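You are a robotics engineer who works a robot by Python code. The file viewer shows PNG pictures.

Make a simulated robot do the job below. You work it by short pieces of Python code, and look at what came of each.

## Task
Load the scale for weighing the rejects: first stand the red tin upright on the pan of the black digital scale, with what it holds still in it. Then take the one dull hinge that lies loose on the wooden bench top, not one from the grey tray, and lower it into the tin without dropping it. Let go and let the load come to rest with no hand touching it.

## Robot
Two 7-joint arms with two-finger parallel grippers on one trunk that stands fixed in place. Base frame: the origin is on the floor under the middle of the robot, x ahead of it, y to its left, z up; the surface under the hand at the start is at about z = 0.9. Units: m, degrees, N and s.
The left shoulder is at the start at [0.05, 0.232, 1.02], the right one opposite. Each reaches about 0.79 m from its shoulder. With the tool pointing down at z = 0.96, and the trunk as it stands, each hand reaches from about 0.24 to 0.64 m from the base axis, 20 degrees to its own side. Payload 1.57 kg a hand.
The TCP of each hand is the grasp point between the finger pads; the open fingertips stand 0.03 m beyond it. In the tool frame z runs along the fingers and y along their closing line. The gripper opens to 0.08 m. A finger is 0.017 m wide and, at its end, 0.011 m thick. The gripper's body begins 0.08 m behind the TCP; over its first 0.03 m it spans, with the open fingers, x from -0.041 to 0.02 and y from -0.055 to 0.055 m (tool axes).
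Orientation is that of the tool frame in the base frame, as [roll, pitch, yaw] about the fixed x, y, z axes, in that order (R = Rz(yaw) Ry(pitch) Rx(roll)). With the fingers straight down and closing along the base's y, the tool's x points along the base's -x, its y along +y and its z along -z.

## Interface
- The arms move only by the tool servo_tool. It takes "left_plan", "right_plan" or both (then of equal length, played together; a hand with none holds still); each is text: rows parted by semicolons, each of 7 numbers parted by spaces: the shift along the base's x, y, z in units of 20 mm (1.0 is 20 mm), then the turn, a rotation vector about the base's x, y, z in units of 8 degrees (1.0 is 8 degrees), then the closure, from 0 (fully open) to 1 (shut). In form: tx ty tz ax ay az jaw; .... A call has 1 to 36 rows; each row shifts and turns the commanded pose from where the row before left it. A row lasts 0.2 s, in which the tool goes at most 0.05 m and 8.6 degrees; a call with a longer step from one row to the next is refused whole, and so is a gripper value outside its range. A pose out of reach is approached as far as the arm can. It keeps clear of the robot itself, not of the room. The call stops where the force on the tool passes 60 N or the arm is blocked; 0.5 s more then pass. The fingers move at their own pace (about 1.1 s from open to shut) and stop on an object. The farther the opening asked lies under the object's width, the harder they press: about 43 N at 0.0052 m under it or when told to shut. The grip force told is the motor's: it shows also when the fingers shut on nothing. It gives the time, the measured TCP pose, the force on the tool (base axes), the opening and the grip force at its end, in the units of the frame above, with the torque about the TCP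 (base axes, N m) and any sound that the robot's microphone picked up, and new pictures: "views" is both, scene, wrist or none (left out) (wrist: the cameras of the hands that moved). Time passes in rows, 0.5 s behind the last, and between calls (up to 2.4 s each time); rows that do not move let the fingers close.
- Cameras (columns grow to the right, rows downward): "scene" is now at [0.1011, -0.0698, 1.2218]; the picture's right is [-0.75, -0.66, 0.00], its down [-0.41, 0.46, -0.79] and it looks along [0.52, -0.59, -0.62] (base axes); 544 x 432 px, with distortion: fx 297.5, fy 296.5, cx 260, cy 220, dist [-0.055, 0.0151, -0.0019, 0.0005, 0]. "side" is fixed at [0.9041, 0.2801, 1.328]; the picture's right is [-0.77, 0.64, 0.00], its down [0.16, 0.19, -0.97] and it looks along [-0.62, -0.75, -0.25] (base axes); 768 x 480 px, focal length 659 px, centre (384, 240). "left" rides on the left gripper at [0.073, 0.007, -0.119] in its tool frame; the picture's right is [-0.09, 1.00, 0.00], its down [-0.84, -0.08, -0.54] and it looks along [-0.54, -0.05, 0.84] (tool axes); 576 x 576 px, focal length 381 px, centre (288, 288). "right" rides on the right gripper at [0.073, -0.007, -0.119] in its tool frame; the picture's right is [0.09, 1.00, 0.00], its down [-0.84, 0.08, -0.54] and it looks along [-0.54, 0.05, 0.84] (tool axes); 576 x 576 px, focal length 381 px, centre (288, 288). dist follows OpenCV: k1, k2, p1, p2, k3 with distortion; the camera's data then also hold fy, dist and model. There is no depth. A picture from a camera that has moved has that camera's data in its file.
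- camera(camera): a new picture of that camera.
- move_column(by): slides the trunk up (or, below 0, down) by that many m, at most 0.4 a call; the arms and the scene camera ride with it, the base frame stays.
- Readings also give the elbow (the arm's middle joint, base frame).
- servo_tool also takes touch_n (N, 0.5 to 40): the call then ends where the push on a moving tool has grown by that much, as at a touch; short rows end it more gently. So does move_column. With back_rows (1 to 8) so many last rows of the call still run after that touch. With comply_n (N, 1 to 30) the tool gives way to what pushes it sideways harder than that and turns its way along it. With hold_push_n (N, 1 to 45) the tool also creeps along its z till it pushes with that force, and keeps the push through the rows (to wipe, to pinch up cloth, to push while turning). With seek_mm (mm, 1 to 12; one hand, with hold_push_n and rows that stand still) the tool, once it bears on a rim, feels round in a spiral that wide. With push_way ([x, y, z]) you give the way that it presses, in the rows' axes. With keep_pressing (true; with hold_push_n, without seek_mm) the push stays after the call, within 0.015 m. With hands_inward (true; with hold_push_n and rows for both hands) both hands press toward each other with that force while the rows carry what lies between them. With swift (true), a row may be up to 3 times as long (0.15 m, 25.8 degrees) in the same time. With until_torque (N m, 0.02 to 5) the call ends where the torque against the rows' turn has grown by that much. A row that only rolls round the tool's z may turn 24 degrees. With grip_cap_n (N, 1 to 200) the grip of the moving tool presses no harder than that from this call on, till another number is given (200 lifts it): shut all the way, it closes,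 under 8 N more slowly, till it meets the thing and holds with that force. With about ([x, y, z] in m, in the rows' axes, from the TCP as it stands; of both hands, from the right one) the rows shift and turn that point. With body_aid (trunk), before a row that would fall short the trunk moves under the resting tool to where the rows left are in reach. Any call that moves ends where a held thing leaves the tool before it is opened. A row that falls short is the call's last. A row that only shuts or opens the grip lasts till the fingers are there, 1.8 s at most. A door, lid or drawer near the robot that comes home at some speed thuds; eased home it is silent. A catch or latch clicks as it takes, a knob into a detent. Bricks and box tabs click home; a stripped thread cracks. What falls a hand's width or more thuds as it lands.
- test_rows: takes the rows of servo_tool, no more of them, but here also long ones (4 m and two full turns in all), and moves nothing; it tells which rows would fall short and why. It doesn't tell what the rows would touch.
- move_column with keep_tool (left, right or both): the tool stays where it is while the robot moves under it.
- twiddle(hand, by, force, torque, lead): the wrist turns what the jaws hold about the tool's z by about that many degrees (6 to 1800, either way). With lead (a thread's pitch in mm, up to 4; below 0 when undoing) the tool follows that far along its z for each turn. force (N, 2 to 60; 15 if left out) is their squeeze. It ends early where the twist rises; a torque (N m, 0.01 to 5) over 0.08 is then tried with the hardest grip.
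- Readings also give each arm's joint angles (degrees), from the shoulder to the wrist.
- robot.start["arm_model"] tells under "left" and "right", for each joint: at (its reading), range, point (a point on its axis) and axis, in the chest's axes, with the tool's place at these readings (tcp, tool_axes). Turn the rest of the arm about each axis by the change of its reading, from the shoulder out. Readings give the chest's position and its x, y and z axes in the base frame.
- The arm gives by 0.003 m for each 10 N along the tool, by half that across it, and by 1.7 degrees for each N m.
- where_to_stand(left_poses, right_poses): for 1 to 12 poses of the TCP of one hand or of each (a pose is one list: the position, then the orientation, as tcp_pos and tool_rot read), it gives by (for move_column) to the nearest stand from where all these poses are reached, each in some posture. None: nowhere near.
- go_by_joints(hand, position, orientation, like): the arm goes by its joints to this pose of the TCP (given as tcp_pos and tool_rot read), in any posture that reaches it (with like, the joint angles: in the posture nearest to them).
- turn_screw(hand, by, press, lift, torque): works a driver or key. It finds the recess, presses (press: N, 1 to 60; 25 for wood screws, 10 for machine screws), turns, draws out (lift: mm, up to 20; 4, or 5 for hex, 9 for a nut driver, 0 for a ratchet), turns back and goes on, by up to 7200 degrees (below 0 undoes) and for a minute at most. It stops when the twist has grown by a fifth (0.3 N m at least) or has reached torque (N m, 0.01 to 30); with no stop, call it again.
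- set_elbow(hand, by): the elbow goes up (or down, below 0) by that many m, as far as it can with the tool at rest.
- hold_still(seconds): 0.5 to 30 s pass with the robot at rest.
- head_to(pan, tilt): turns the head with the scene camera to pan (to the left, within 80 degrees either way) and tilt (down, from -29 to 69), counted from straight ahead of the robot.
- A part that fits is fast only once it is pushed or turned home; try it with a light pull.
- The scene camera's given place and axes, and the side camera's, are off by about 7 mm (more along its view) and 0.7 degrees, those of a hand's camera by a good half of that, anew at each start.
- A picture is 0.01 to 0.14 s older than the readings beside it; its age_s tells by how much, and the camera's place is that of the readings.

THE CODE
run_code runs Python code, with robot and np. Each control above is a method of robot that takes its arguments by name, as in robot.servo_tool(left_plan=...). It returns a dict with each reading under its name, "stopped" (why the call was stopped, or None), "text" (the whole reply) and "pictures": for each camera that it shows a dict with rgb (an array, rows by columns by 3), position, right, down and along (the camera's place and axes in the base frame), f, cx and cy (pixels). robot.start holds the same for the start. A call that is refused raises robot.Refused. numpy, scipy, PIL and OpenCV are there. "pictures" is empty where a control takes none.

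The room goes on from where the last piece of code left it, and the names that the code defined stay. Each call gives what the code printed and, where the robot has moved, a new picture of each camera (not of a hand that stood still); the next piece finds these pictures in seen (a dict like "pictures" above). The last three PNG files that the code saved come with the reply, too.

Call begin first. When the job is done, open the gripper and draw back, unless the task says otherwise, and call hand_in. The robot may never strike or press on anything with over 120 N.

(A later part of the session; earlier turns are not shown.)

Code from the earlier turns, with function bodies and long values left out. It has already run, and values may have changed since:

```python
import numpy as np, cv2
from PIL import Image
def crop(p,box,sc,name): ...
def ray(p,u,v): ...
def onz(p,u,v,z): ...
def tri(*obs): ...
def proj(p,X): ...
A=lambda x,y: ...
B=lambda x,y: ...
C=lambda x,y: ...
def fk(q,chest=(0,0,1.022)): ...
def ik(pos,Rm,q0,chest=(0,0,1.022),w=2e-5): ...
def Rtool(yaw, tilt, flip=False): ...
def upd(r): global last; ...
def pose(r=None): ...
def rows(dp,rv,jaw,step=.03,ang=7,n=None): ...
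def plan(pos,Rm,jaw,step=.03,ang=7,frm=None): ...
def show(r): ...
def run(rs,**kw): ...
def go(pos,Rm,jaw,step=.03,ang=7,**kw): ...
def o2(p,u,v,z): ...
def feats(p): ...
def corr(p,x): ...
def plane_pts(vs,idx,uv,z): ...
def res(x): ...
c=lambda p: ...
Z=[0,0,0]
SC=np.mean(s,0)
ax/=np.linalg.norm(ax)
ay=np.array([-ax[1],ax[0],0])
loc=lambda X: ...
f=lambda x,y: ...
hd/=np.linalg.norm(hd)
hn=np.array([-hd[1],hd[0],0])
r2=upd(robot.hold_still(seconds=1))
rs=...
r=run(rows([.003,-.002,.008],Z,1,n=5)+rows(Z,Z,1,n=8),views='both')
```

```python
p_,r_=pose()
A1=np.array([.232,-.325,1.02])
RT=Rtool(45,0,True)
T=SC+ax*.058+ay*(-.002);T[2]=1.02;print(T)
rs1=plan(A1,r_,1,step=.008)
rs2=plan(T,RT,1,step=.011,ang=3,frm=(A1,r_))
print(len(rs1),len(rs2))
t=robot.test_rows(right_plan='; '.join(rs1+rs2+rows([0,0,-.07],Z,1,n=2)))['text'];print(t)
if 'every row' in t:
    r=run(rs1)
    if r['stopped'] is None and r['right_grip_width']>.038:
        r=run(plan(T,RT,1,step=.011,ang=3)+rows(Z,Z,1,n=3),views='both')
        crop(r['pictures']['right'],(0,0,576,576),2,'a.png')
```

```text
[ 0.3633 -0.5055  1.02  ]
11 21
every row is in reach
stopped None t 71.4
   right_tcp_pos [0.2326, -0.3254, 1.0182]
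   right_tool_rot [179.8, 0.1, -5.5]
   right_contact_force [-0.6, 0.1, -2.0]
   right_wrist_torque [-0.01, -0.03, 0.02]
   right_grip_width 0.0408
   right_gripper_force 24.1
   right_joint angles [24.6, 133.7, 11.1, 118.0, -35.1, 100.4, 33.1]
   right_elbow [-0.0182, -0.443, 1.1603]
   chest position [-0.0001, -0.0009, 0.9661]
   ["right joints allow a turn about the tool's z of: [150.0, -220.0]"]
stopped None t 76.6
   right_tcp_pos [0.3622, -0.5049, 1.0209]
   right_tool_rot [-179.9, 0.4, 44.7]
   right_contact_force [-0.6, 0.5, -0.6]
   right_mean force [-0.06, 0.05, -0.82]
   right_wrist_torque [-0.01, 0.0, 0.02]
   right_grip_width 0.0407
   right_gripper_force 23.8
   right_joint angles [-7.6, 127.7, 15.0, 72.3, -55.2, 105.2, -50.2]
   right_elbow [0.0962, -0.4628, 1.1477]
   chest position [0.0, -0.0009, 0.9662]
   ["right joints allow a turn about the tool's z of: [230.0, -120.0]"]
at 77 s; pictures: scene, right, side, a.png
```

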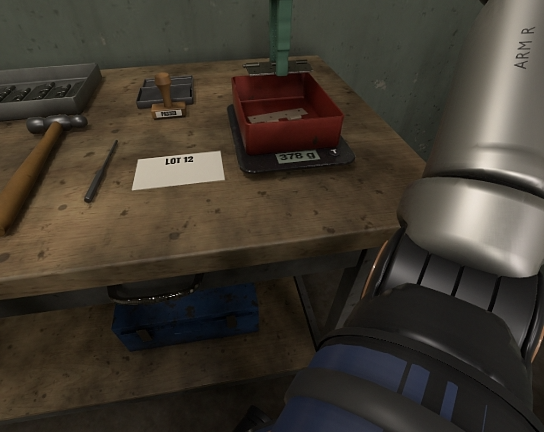

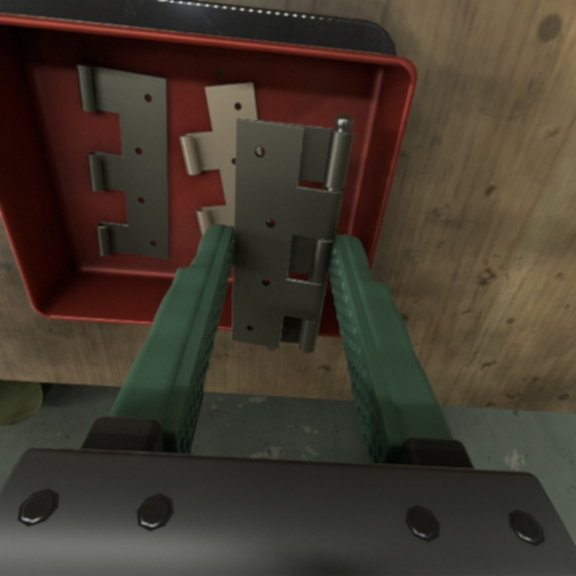

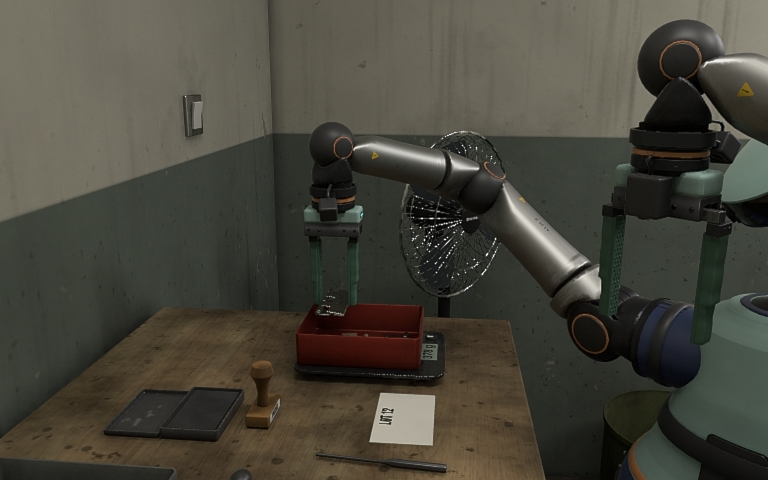

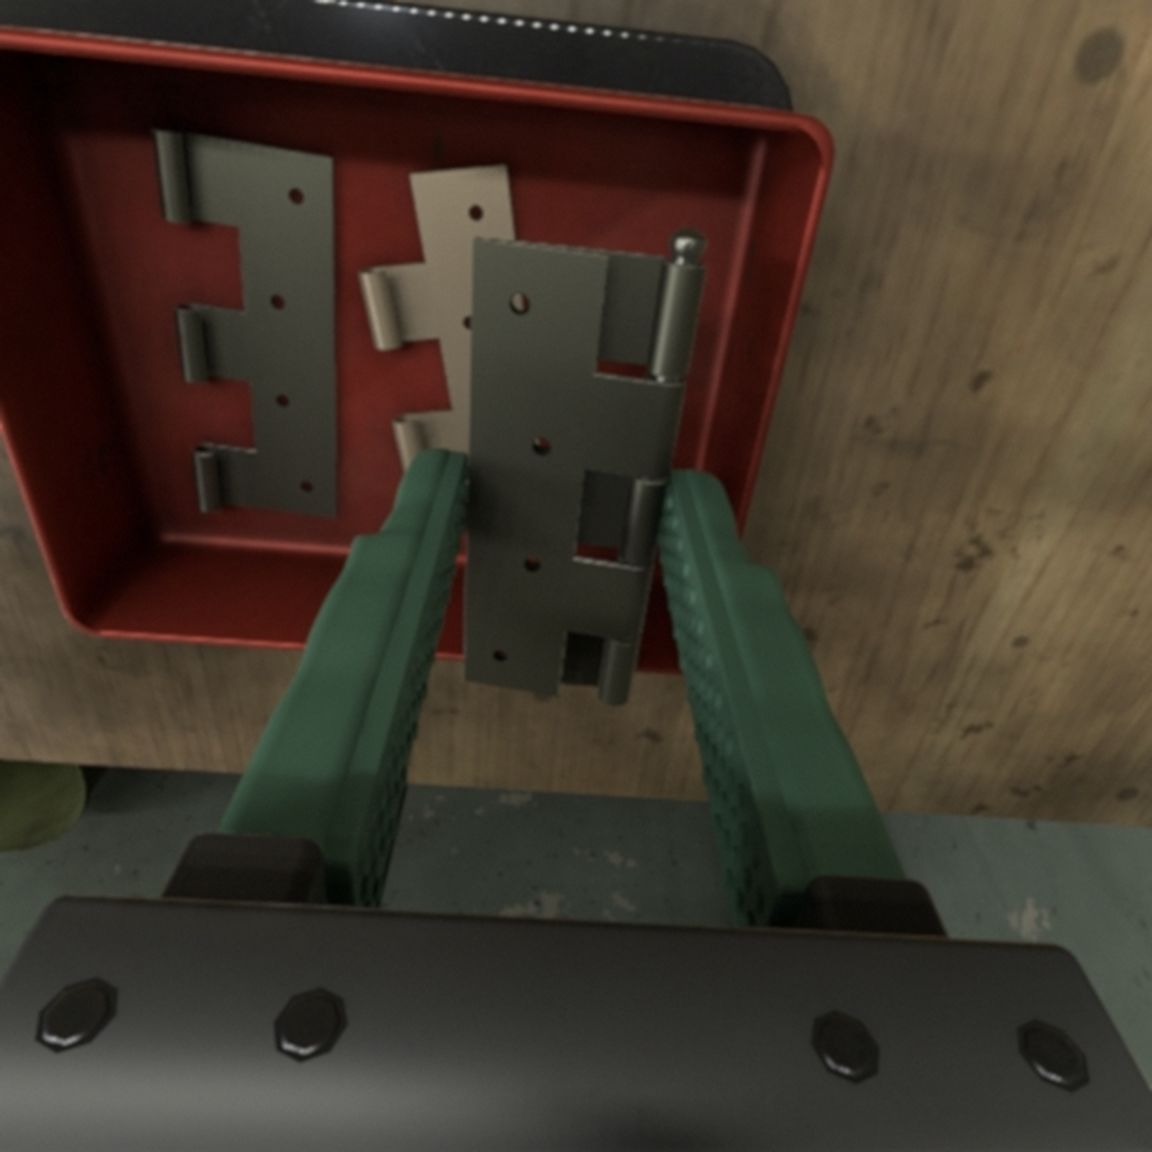

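```python
r=run(plan([T[0],T[1],.993],RT,1,step=.006)+rows(Z,Z,1,n=3),views='both')
print(loc(pose()[0]))
crop(r['pictures']['right'],(0,0,576,576),2,'a.png')
crop(r['pictures']['scene'],(210,40,370,180),6,'b.png')
crop(robot.camera(camera='side')['pictures']['side'],(280,270,470,400),5,'c.png')
```

```text
stopped None t 78.2
   right_tcp_pos [0.3647, -0.5059, 0.9927]
   right_tool_rot [-180.0, 0.0, 44.8]
   right_contact_force [0.3, 0.2, -1.2]
   right_mean force [0.04, 0.19, -1.12]
   right_wrist_torque [-0.03, 0.05, 0.0]
   right_grip_width 0.0407
   right_gripper_force 23.0
   right_joint angles [-6.5, 124.7, 13.2, 76.9, -57.0, 101.7, -48.3]
   right_elbow [0.0918, -0.4746, 1.1312]
   chest position [-0.0001, -0.0009, 0.9662]
   ["right joints allow a turn about the tool's z of: [230.0, -130.0]"]
[ 0.0593 -0.0013]
at 78 s; pictures: scene, right, side, a.png, b.png, c.png
```

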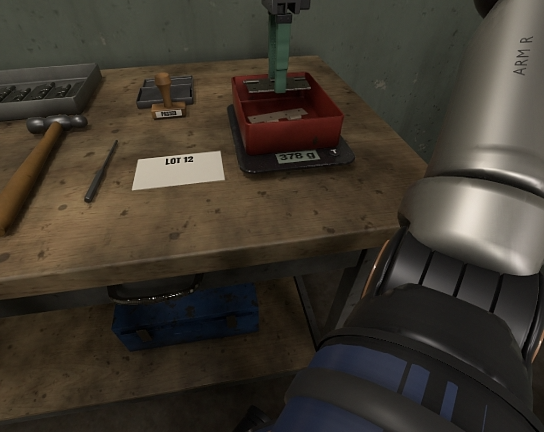

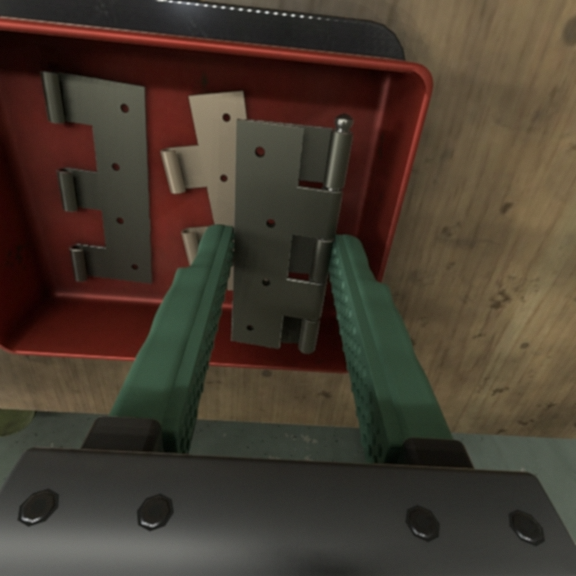

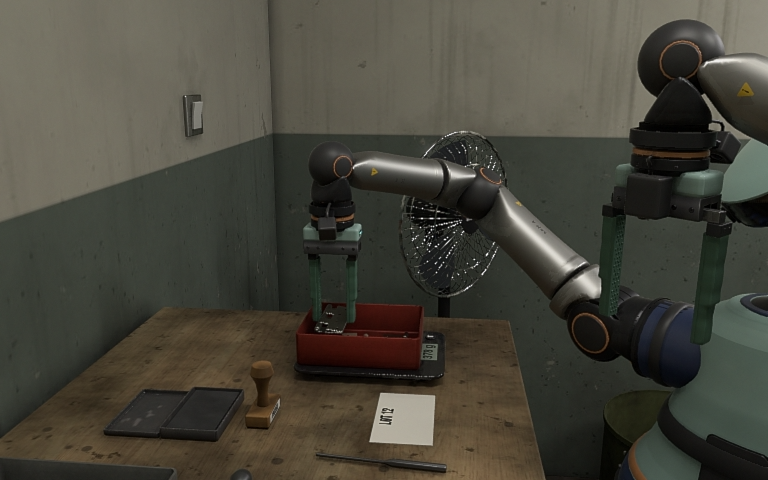

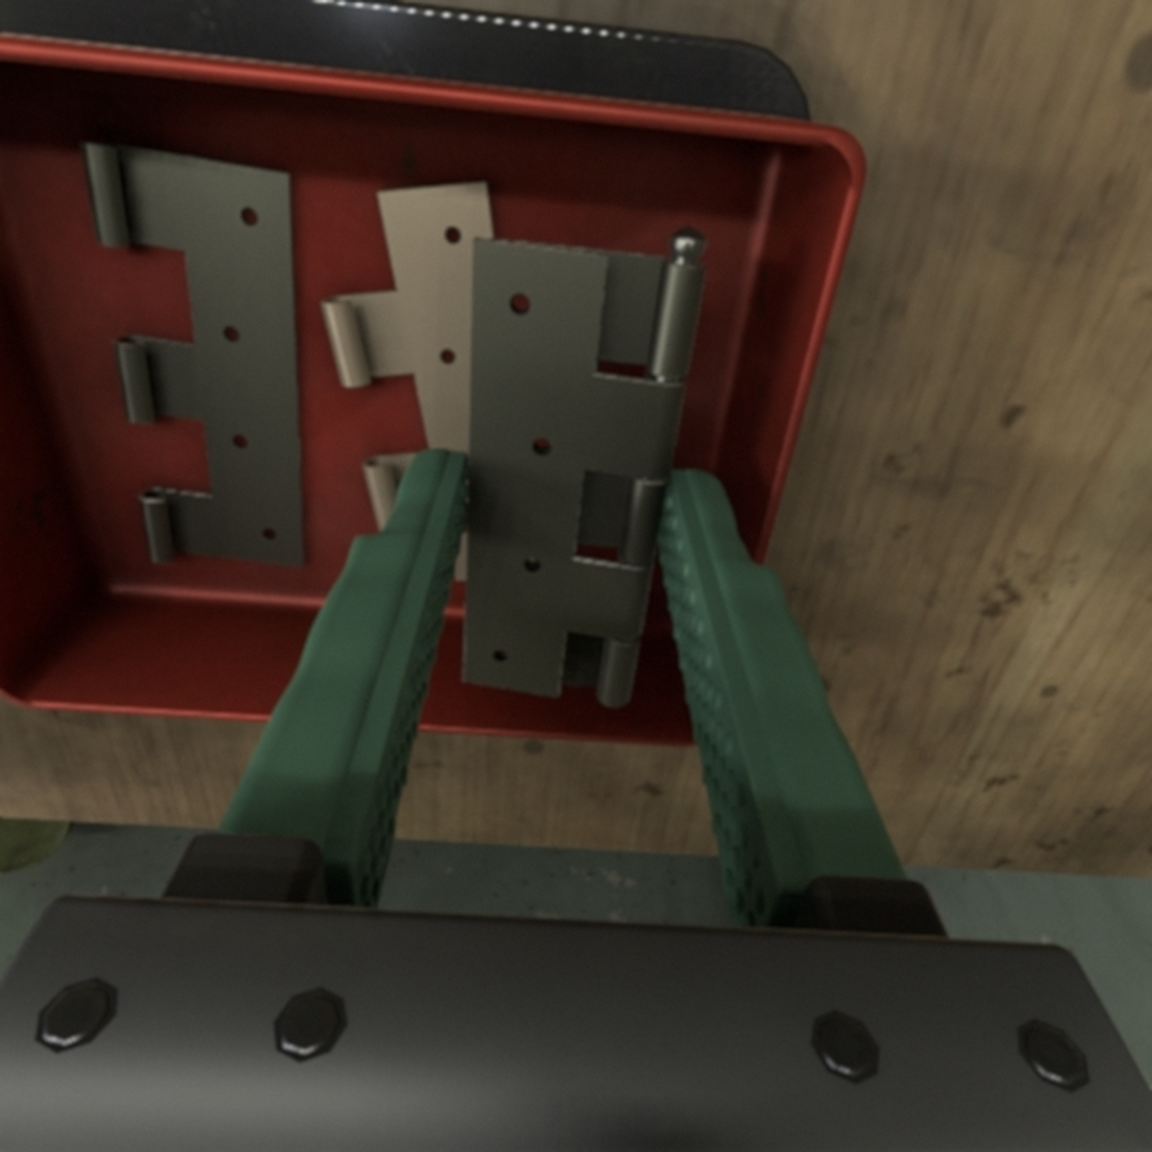

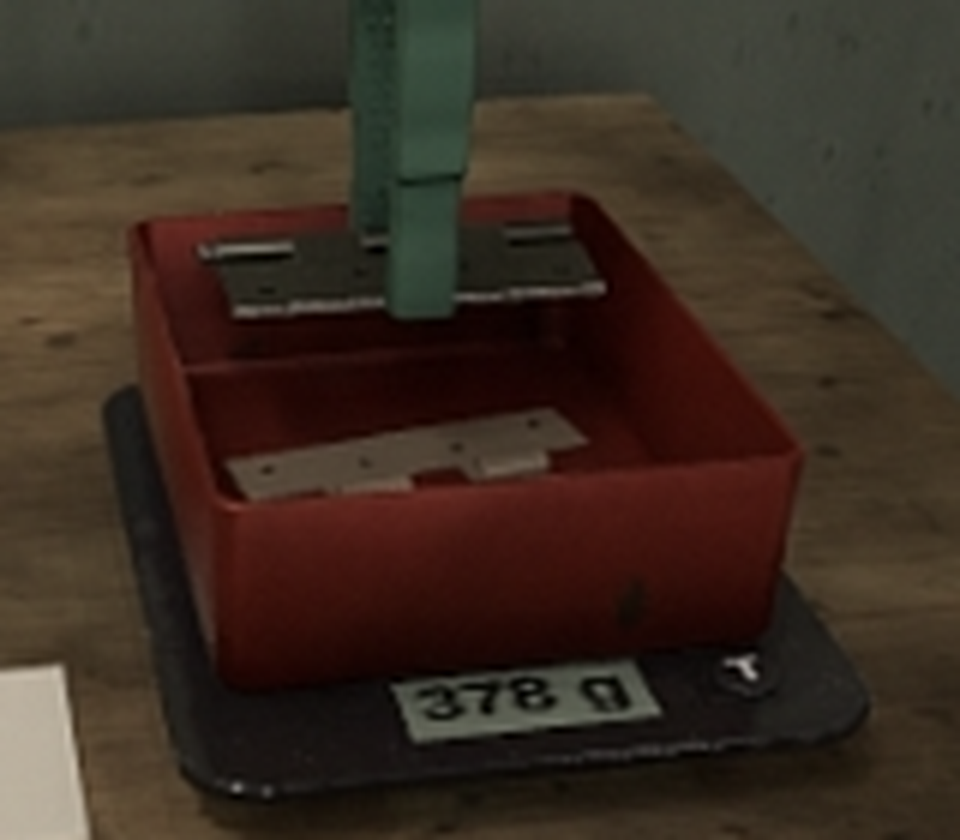

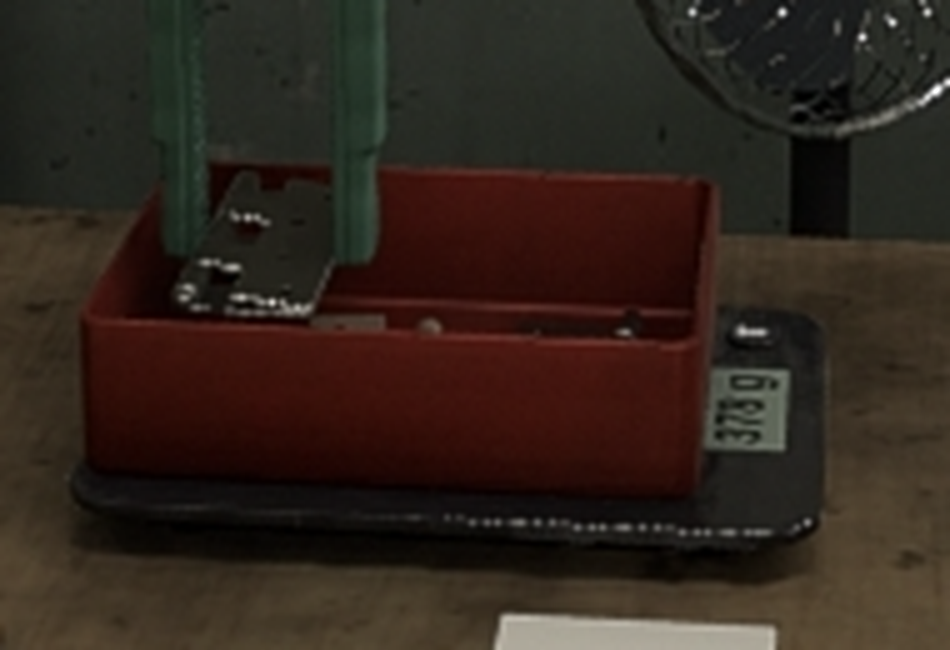

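```python
p_,r_=pose()
r=run(rows(-ax*.0025+[0,0,-.005],Z,1,n=2)+rows([0,0,-.028],Z,1,n=7),touch_n=3)
print(loc(pose()[0]))
if r['stopped'] is None:
    r=run(rows([0,0,-.014],Z,1,n=22),touch_n=2)
r2=upd(robot.hold_still(seconds=1));show(r2);print(loc(pose()[0]))
crop(robot.camera(camera='right')['pictures']['right'],(0,0,576,576),2,'a.png')
crop(robot.camera(camera='scene')['pictures']['scene'],(210,40,370,180),6,'b.png')
```

```text
stopped None t 80.4
   right_tcp_pos [0.3617, -0.5047, 0.9607]
   right_tool_rot [180.0, -0.1, 45.3]
   right_contact_force [0.8, 1.0, -1.3]
   right_wrist_torque [0.0, 0.01, -0.01]
   right_grip_width 0.0407
   right_gripper_force 23.9
   right_joint angles [-4.4, 121.0, 10.5, 82.7, -59.7, 98.2, -46.2]
   right_elbow [0.081, -0.4844, 1.1166]
   chest position [-0.0001, -0.0009, 0.9663]
   ["right joints allow a turn about the tool's z of: [230.0, -130.0]"]
[ 0.0563 -0.0026]
stopped stopped in row 12 (right hand): the force on the tool changed by as much as was asked; the commanded pose now lies on the row's line, as far along as the tool got t 83.4
   right_tcp_pos [0.3621, -0.5038, 0.954]
   right_tool_rot [180.0, 0.0, 45.3]
   right_contact_force [0.5, 0.6, 0.1]
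   right_wrist_torque [0.0, 0.07, 0.01]
   right_grip_width 0.0407
   right_gripper_force 23.9
   right_joint angles [-4.2, 120.4, 10.0, 83.7, -60.2, 97.5, -45.7]
   right_elbow [0.0791, -0.4835, 1.1129]
   chest position [-0.0001, -0.0008, 0.9662]
   ["right joints allow a turn about the tool's z of: [230.0, -130.0]", "stopped in row 12 (right hand): the force on the tool changed by as much as was asked; the commanded pose now lies on the row's line, as far along as the tool got"]
stopped None t 84.4
   right_tcp_pos [0.3621, -0.5038, 0.954]
   right_tool_rot [180.0, 0.0, 45.3]
   right_contact_force [0.1, 0.1, -0.3]
   right_mean force [0.23, -0.02, 0.19]
   right_wrist_torque [0.0, 0.03, 0.02]
   right_grip_width 0.0405
   right_gripper_force 24.2
   right_joint angles [-4.2, 120.4, 10.0, 83.7, -60.2, 97.5, -45.7]
   right_elbow [0.0791, -0.4835, 1.1129]
   chest position [-0.0001, -0.0008, 0.9662]
[ 0.056  -0.0017]
at 84 s; pictures: scene, right, side, a.png, b.png
```

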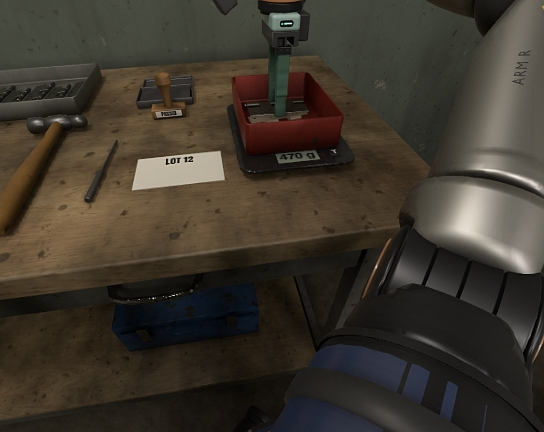

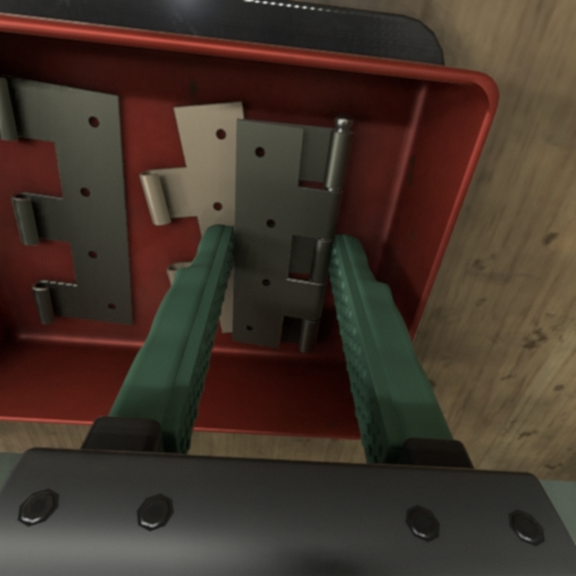

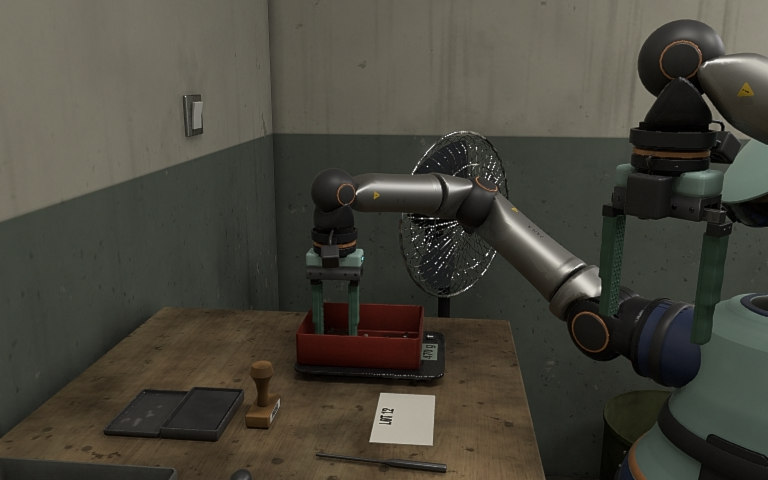

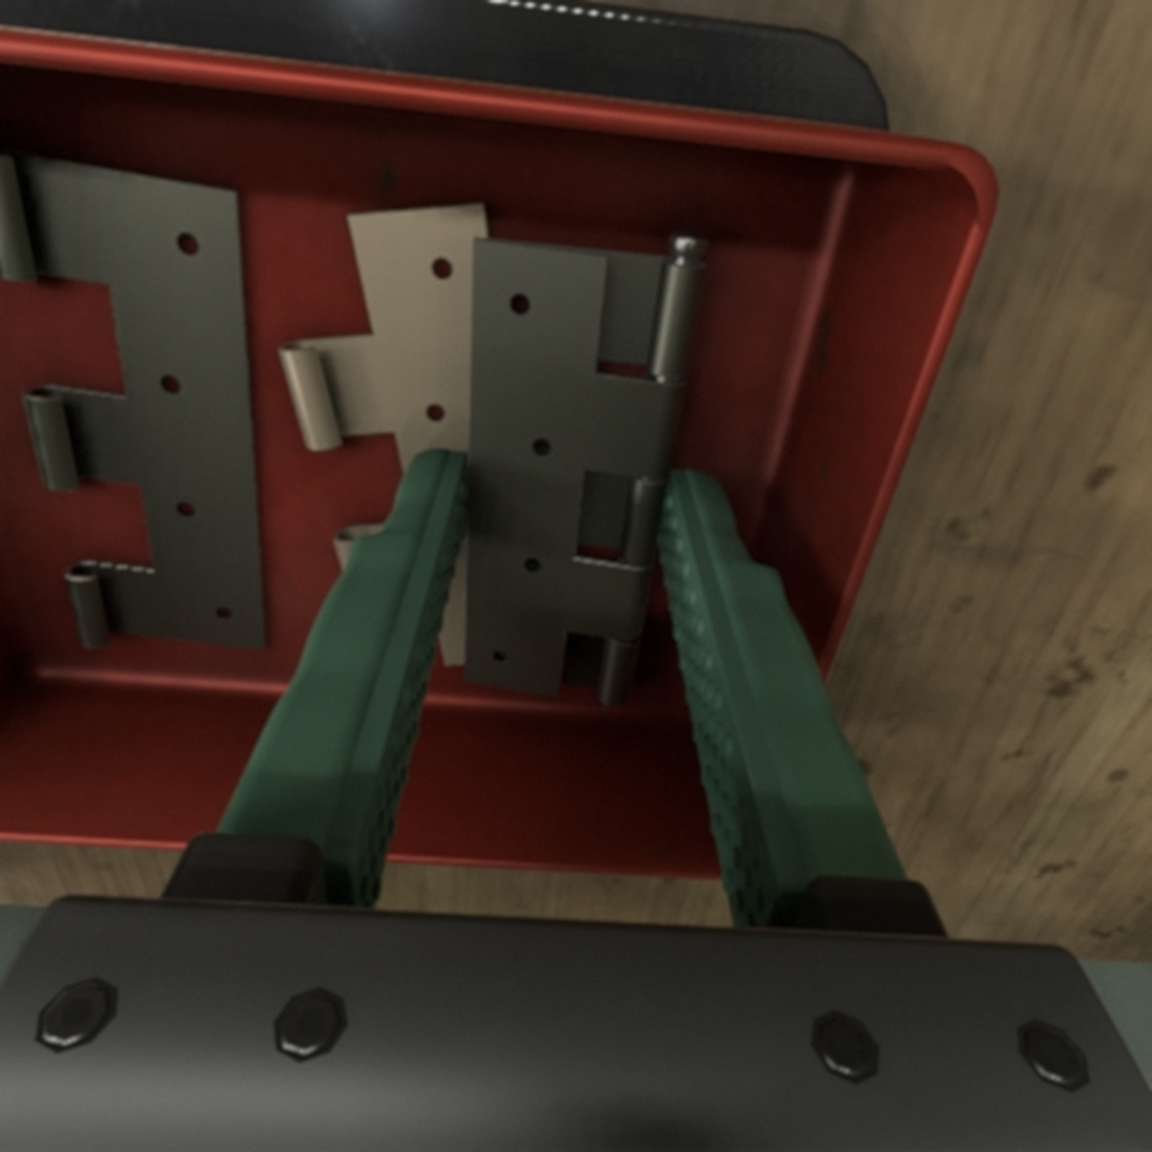

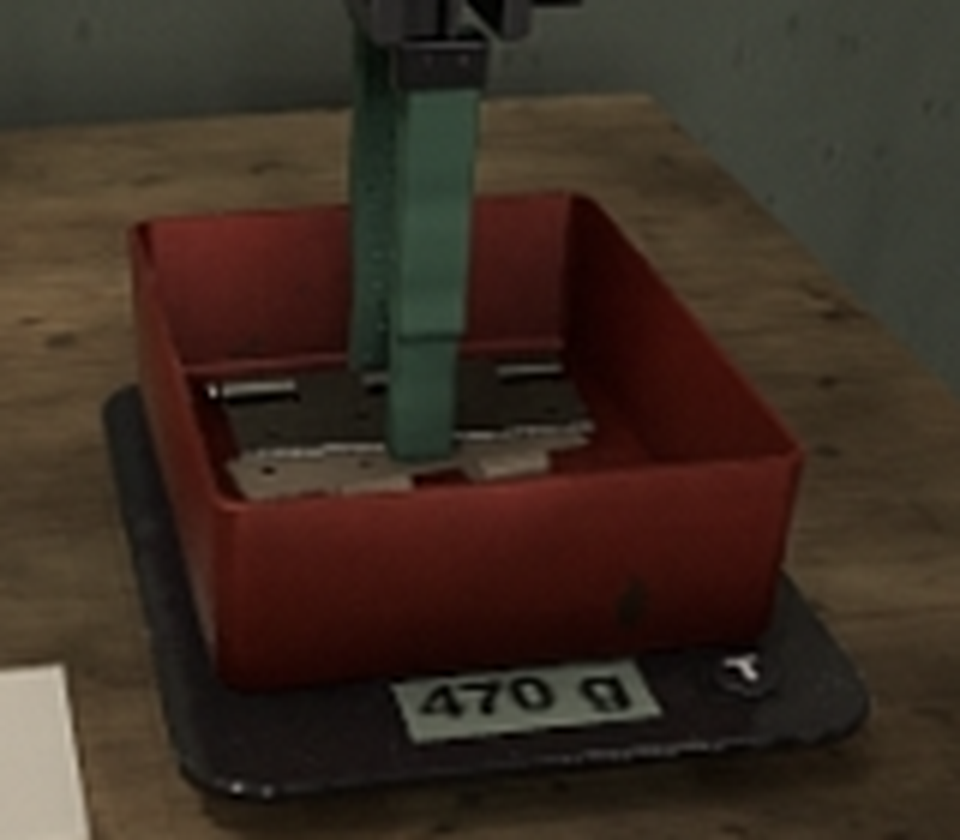

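```python
r=run(rows(Z,Z,.40,n=6))
crop(robot.camera(camera='right')['pictures']['right'],(0,0,576,576),2,'a.png')
crop(robot.camera(camera='scene')['pictures']['scene'],(210,40,370,180),6,'b.png')
```

```text
stopped None t 85.9
   right_tcp_pos [0.3621, -0.5038, 0.954]
   right_tool_rot [180.0, 0.0, 45.3]
   right_contact_force [0.2, -0.1, -0.1]
   right_mean force [-0.08, 0.24, -0.08]
   right_wrist_torque [0.0, -0.01, -0.01]
   right_grip_width 0.048
   right_gripper_force 0.1
   right_joint angles [-4.2, 120.4, 10.0, 83.7, -60.2, 97.5, -45.7]
   right_elbow [0.0791, -0.4835, 1.1129]
   chest position [-0.0001, -0.0008, 0.9662]
   ["right joints allow a turn about the tool's z of: [230.0, -130.0]"]
at 86 s; pictures: scene, right, side, a.png, b.png
```

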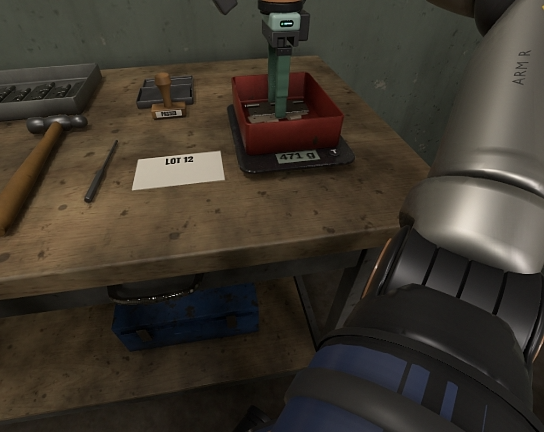

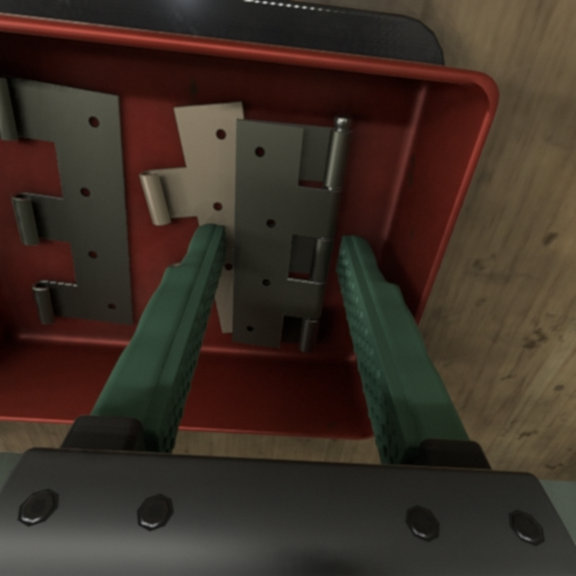

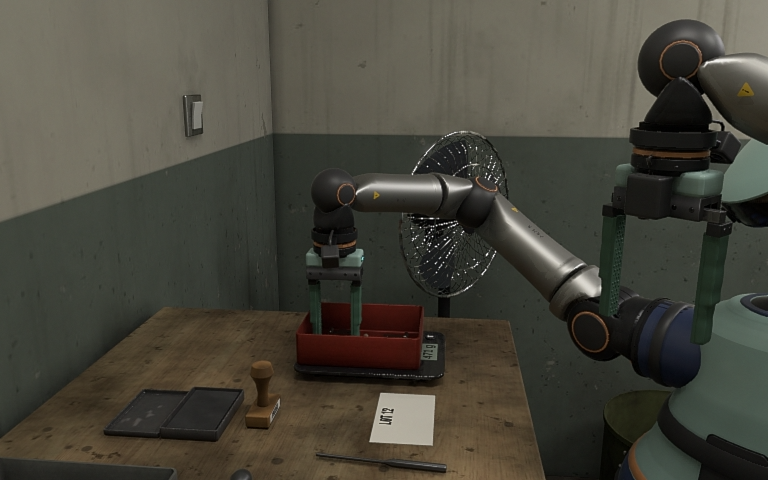

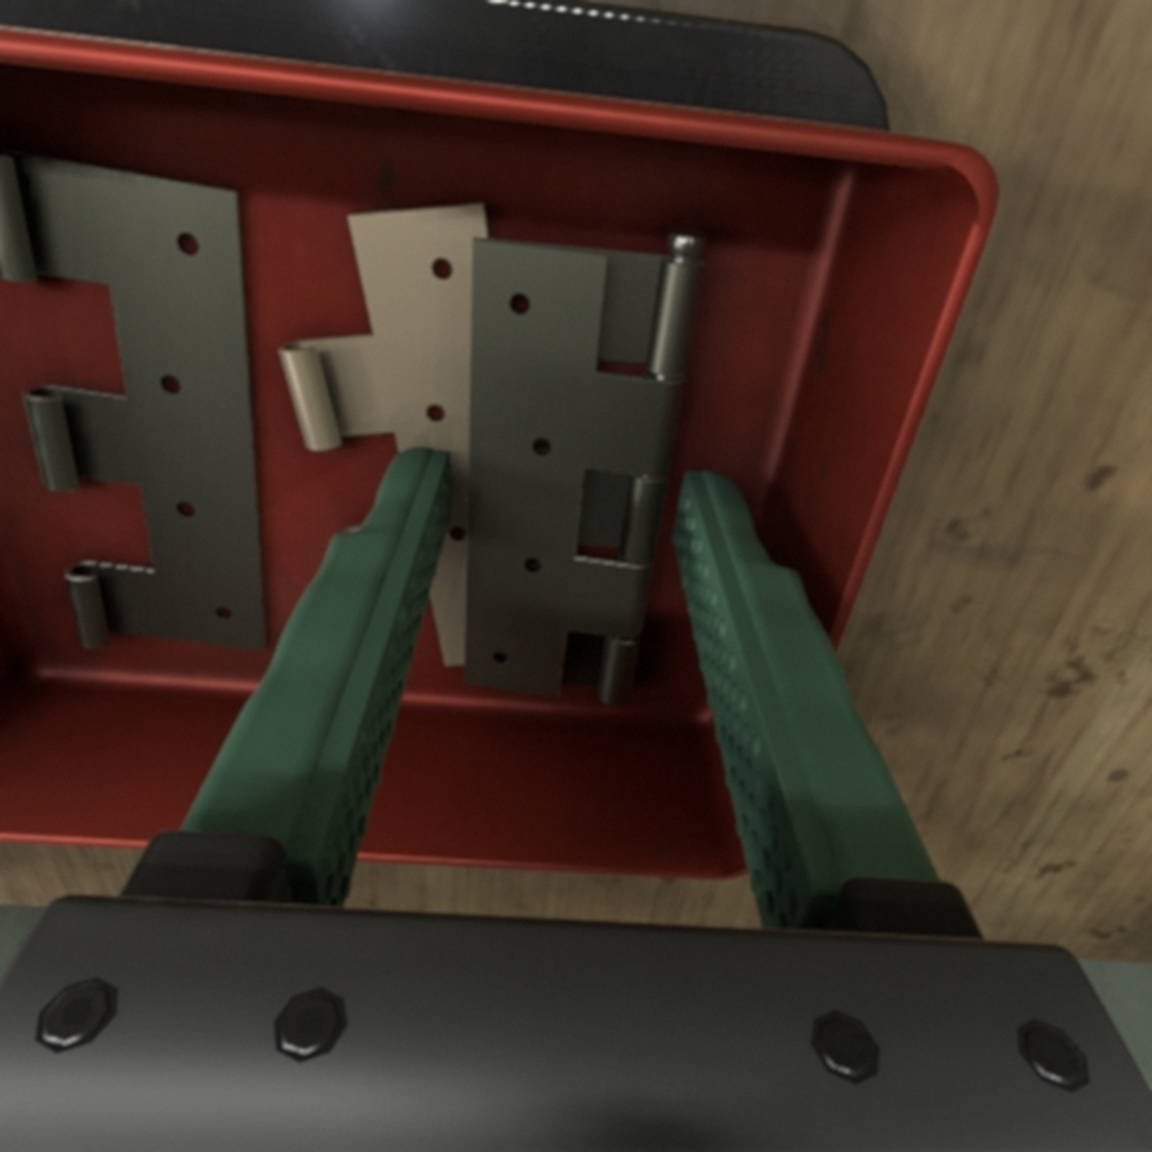

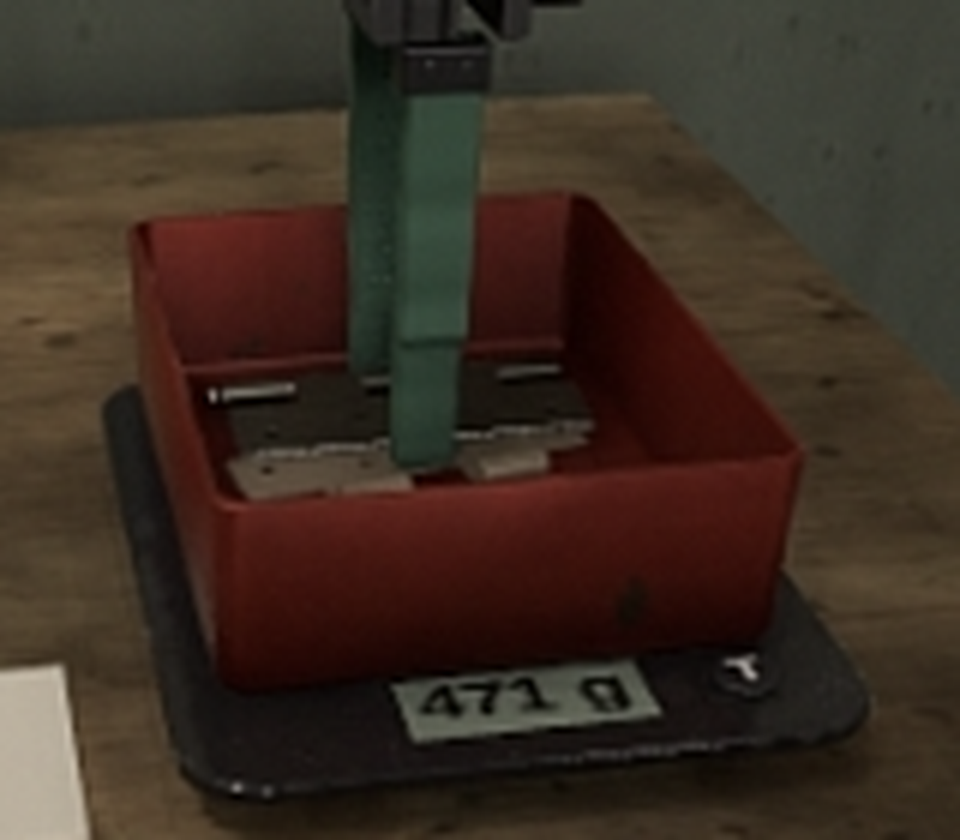

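```python
r=run(rows([0,0,.015],Z,.4,n=4)+rows(-ax*.005+[0,0,.075],Z,.4,n=7))
r=go([.33,-.45,1.11],Rtool(45,10,True),0,step=.02)
r=upd(robot.move_column(by=0.056));show(r)
r=upd(robot.hold_still(seconds=3))
s1=robot.camera(camera='scene')['pictures']['scene']
r=upd(robot.hold_still(seconds=3))
s2=robot.camera(camera='scene')['pictures']['scene']
Image.fromarray(np.hstack([s1['rgb'][70:220,210:380],s2['rgb'][70:220,210:380]])).resize((1360,600),Image.LANCZOS).save('b.png')
crop(robot.camera(camera='right')['pictures']['right'],(0,0,576,576),2,'a.png')
crop(robot.camera(camera='side')['pictures']['side'],(280,270,470,400),5,'c.png')
```

```text
stopped None t 88.5
   right_tcp_pos [0.3573, -0.4996, 1.043]
   right_tool_rot [180.0, -0.1, 45.3]
   right_contact_force [0.4, -0.4, 0.5]
   right_wrist_torque [0.03, 0.02, 0.0]
   right_grip_width 0.048
   right_gripper_force 0.1
   right_joint angles [-7.1, 129.9, 15.8, 69.4, -53.6, 107.8, -51.7]
   right_elbow [0.0946, -0.4556, 1.1531]
   chest position [-0.0001, -0.0008, 0.9662]
   ["right joints allow a turn about the tool's z of: [230.0, -120.0]"]
stopped None t 90.1
   right_tcp_pos [0.3292, -0.45, 1.1114]
   right_tool_rot [179.9, -10.0, 44.8]
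   right_contact_force [0.0, -0.6, -0.6]
   right_wrist_torque [0.0, -0.01, 0.0]
   right_grip_width 0.0797
   right_gripper_force 0.0
   right_joint angles [1.7, 131.7, 19.7, 70.1, -44.7, 112.2, -44.2]
   right_elbow [0.0631, -0.4469, 1.1662]
   chest position [-0.0001, -0.0008, 0.9662]
   ["right joints allow a turn about the tool's z of: [230.0, -130.0]"]
stopped None t 91.3
   right_tcp_pos [0.3315, -0.4498, 1.1656]
   right_tool_rot [179.9, -10.0, 44.8]
   right_contact_force [-0.4, -0.3, 0.4]
   right_wrist_torque [0.02, -0.01, -0.01]
   right_grip_width 0.0797
   right_gripper_force 0.1
   right_joint angles [1.6, 131.3, 20.2, 70.3, -45.1, 112.4, -43.9]
   right_elbow [0.0638, -0.4527, 1.2258]
   chest position [-0.0, 0.0008, 1.0224]
at 97 s; pictures: scene, right, left, side, b.png, a.png, c.png
```

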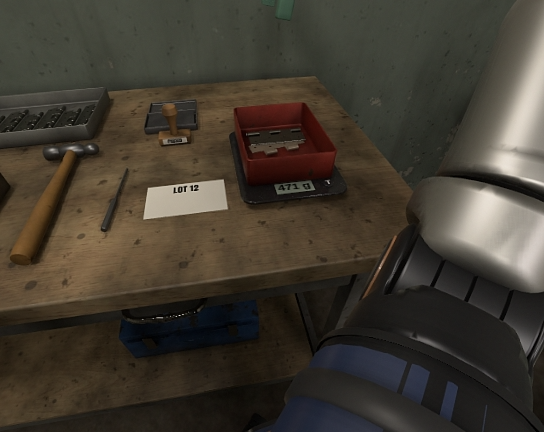

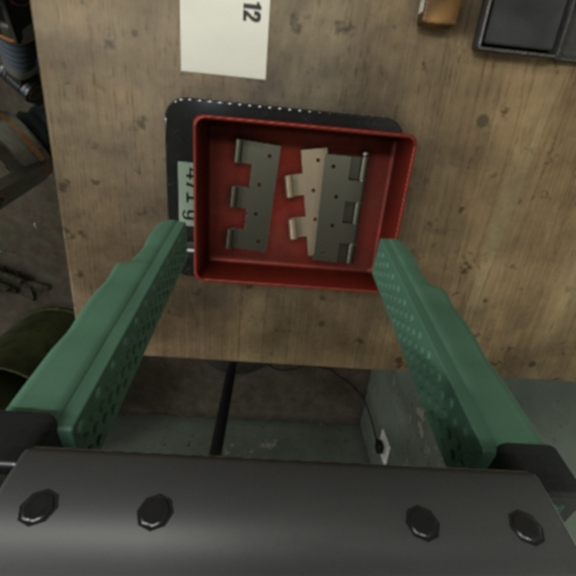

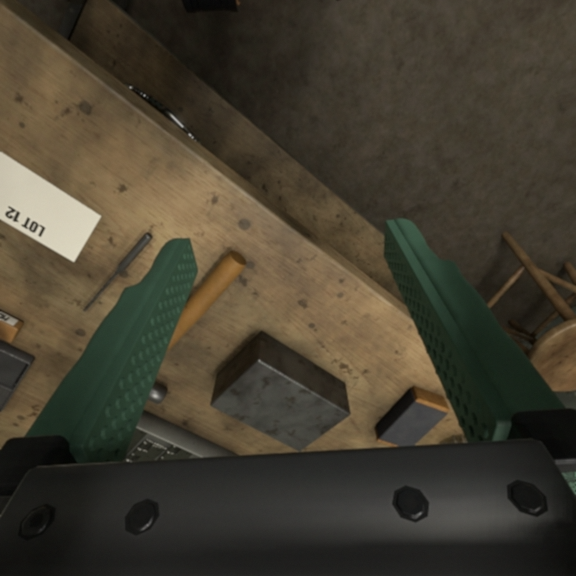

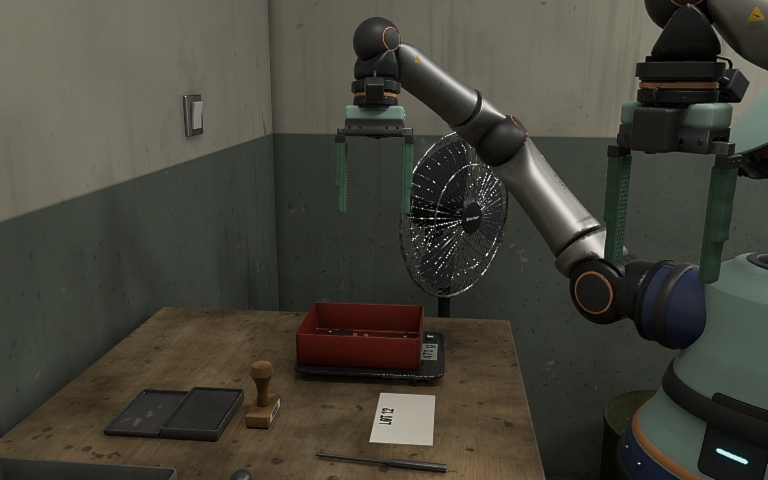

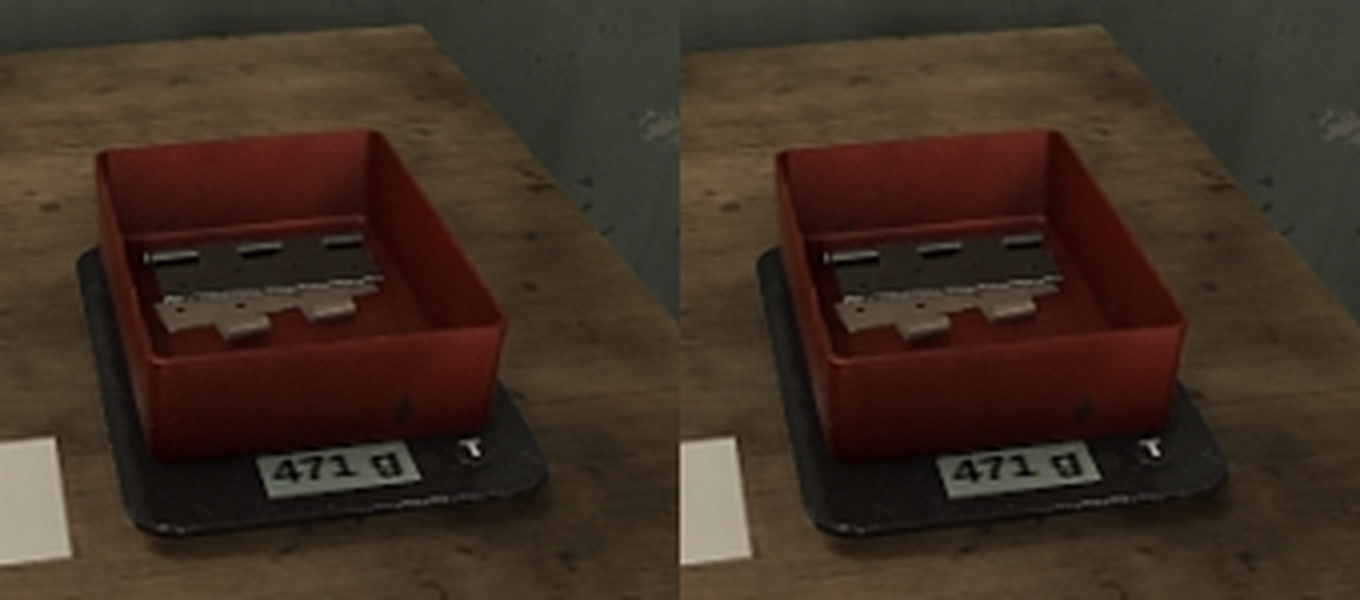

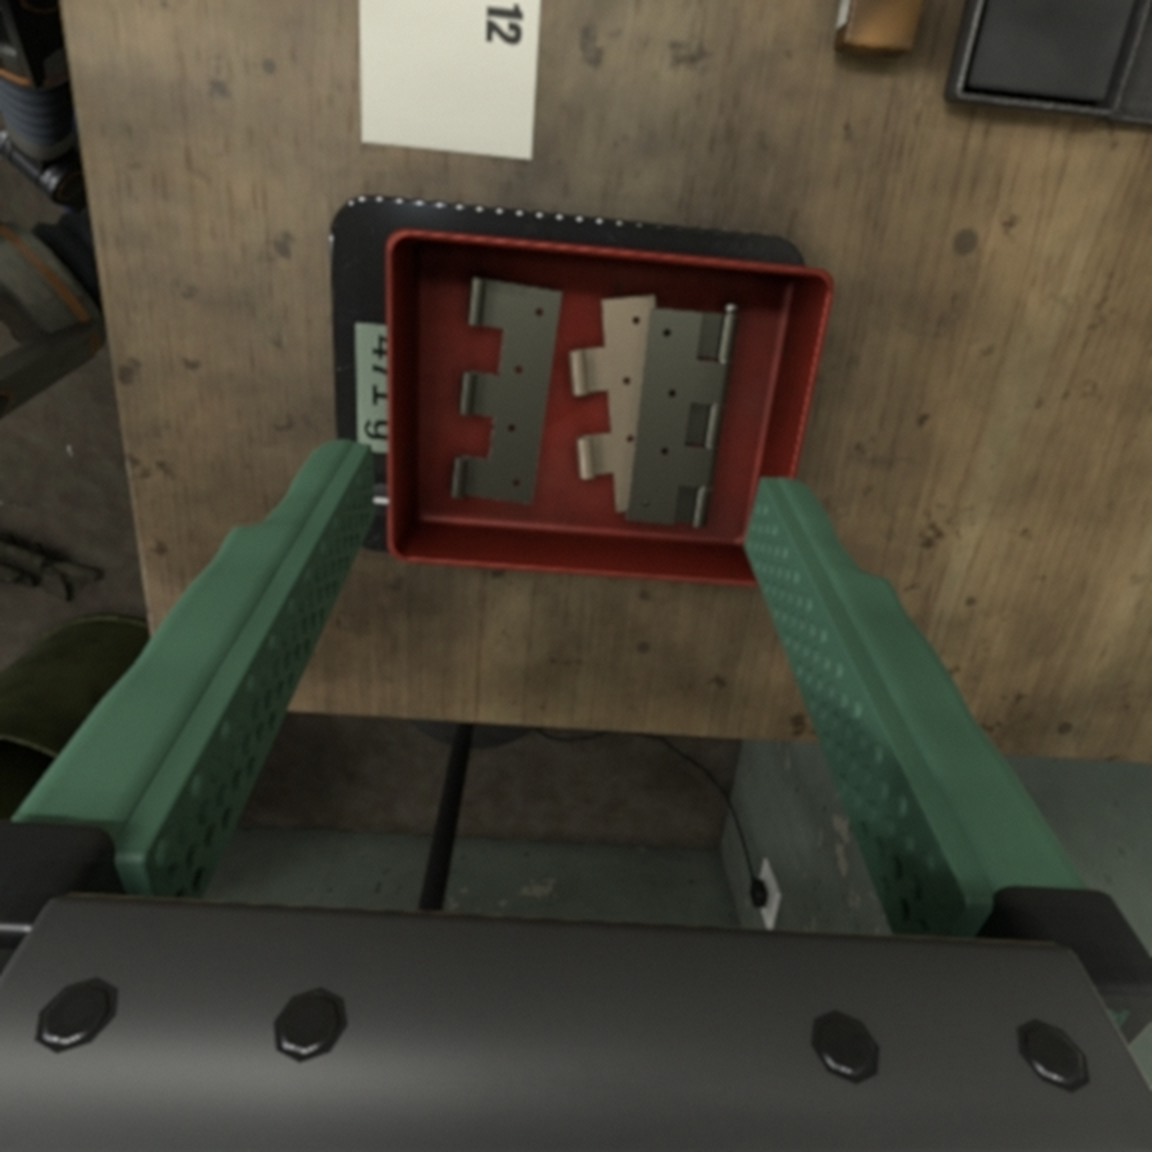

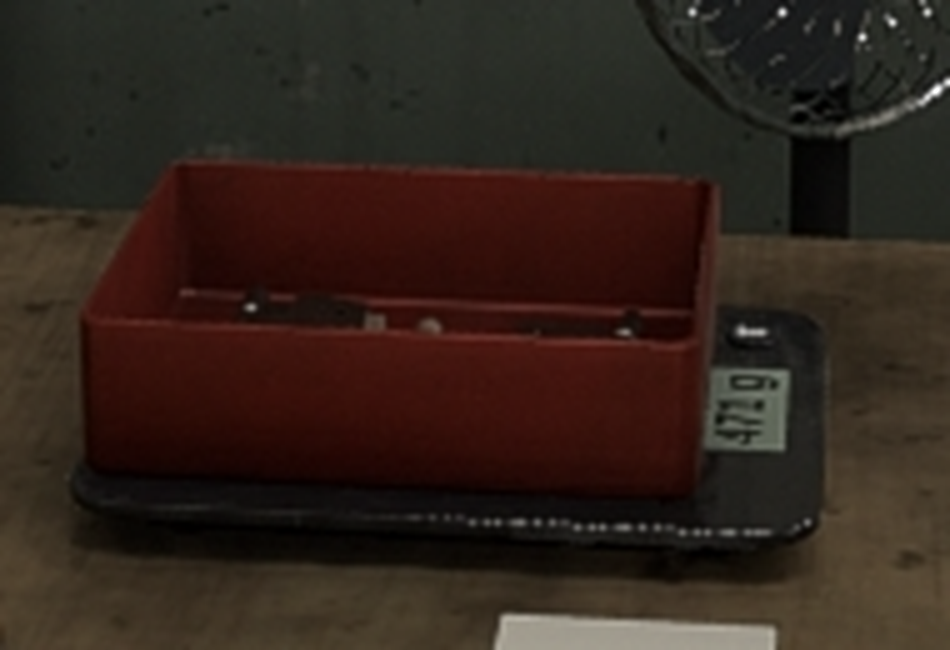

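Request:
hand_in()

```text
Handed in.
```

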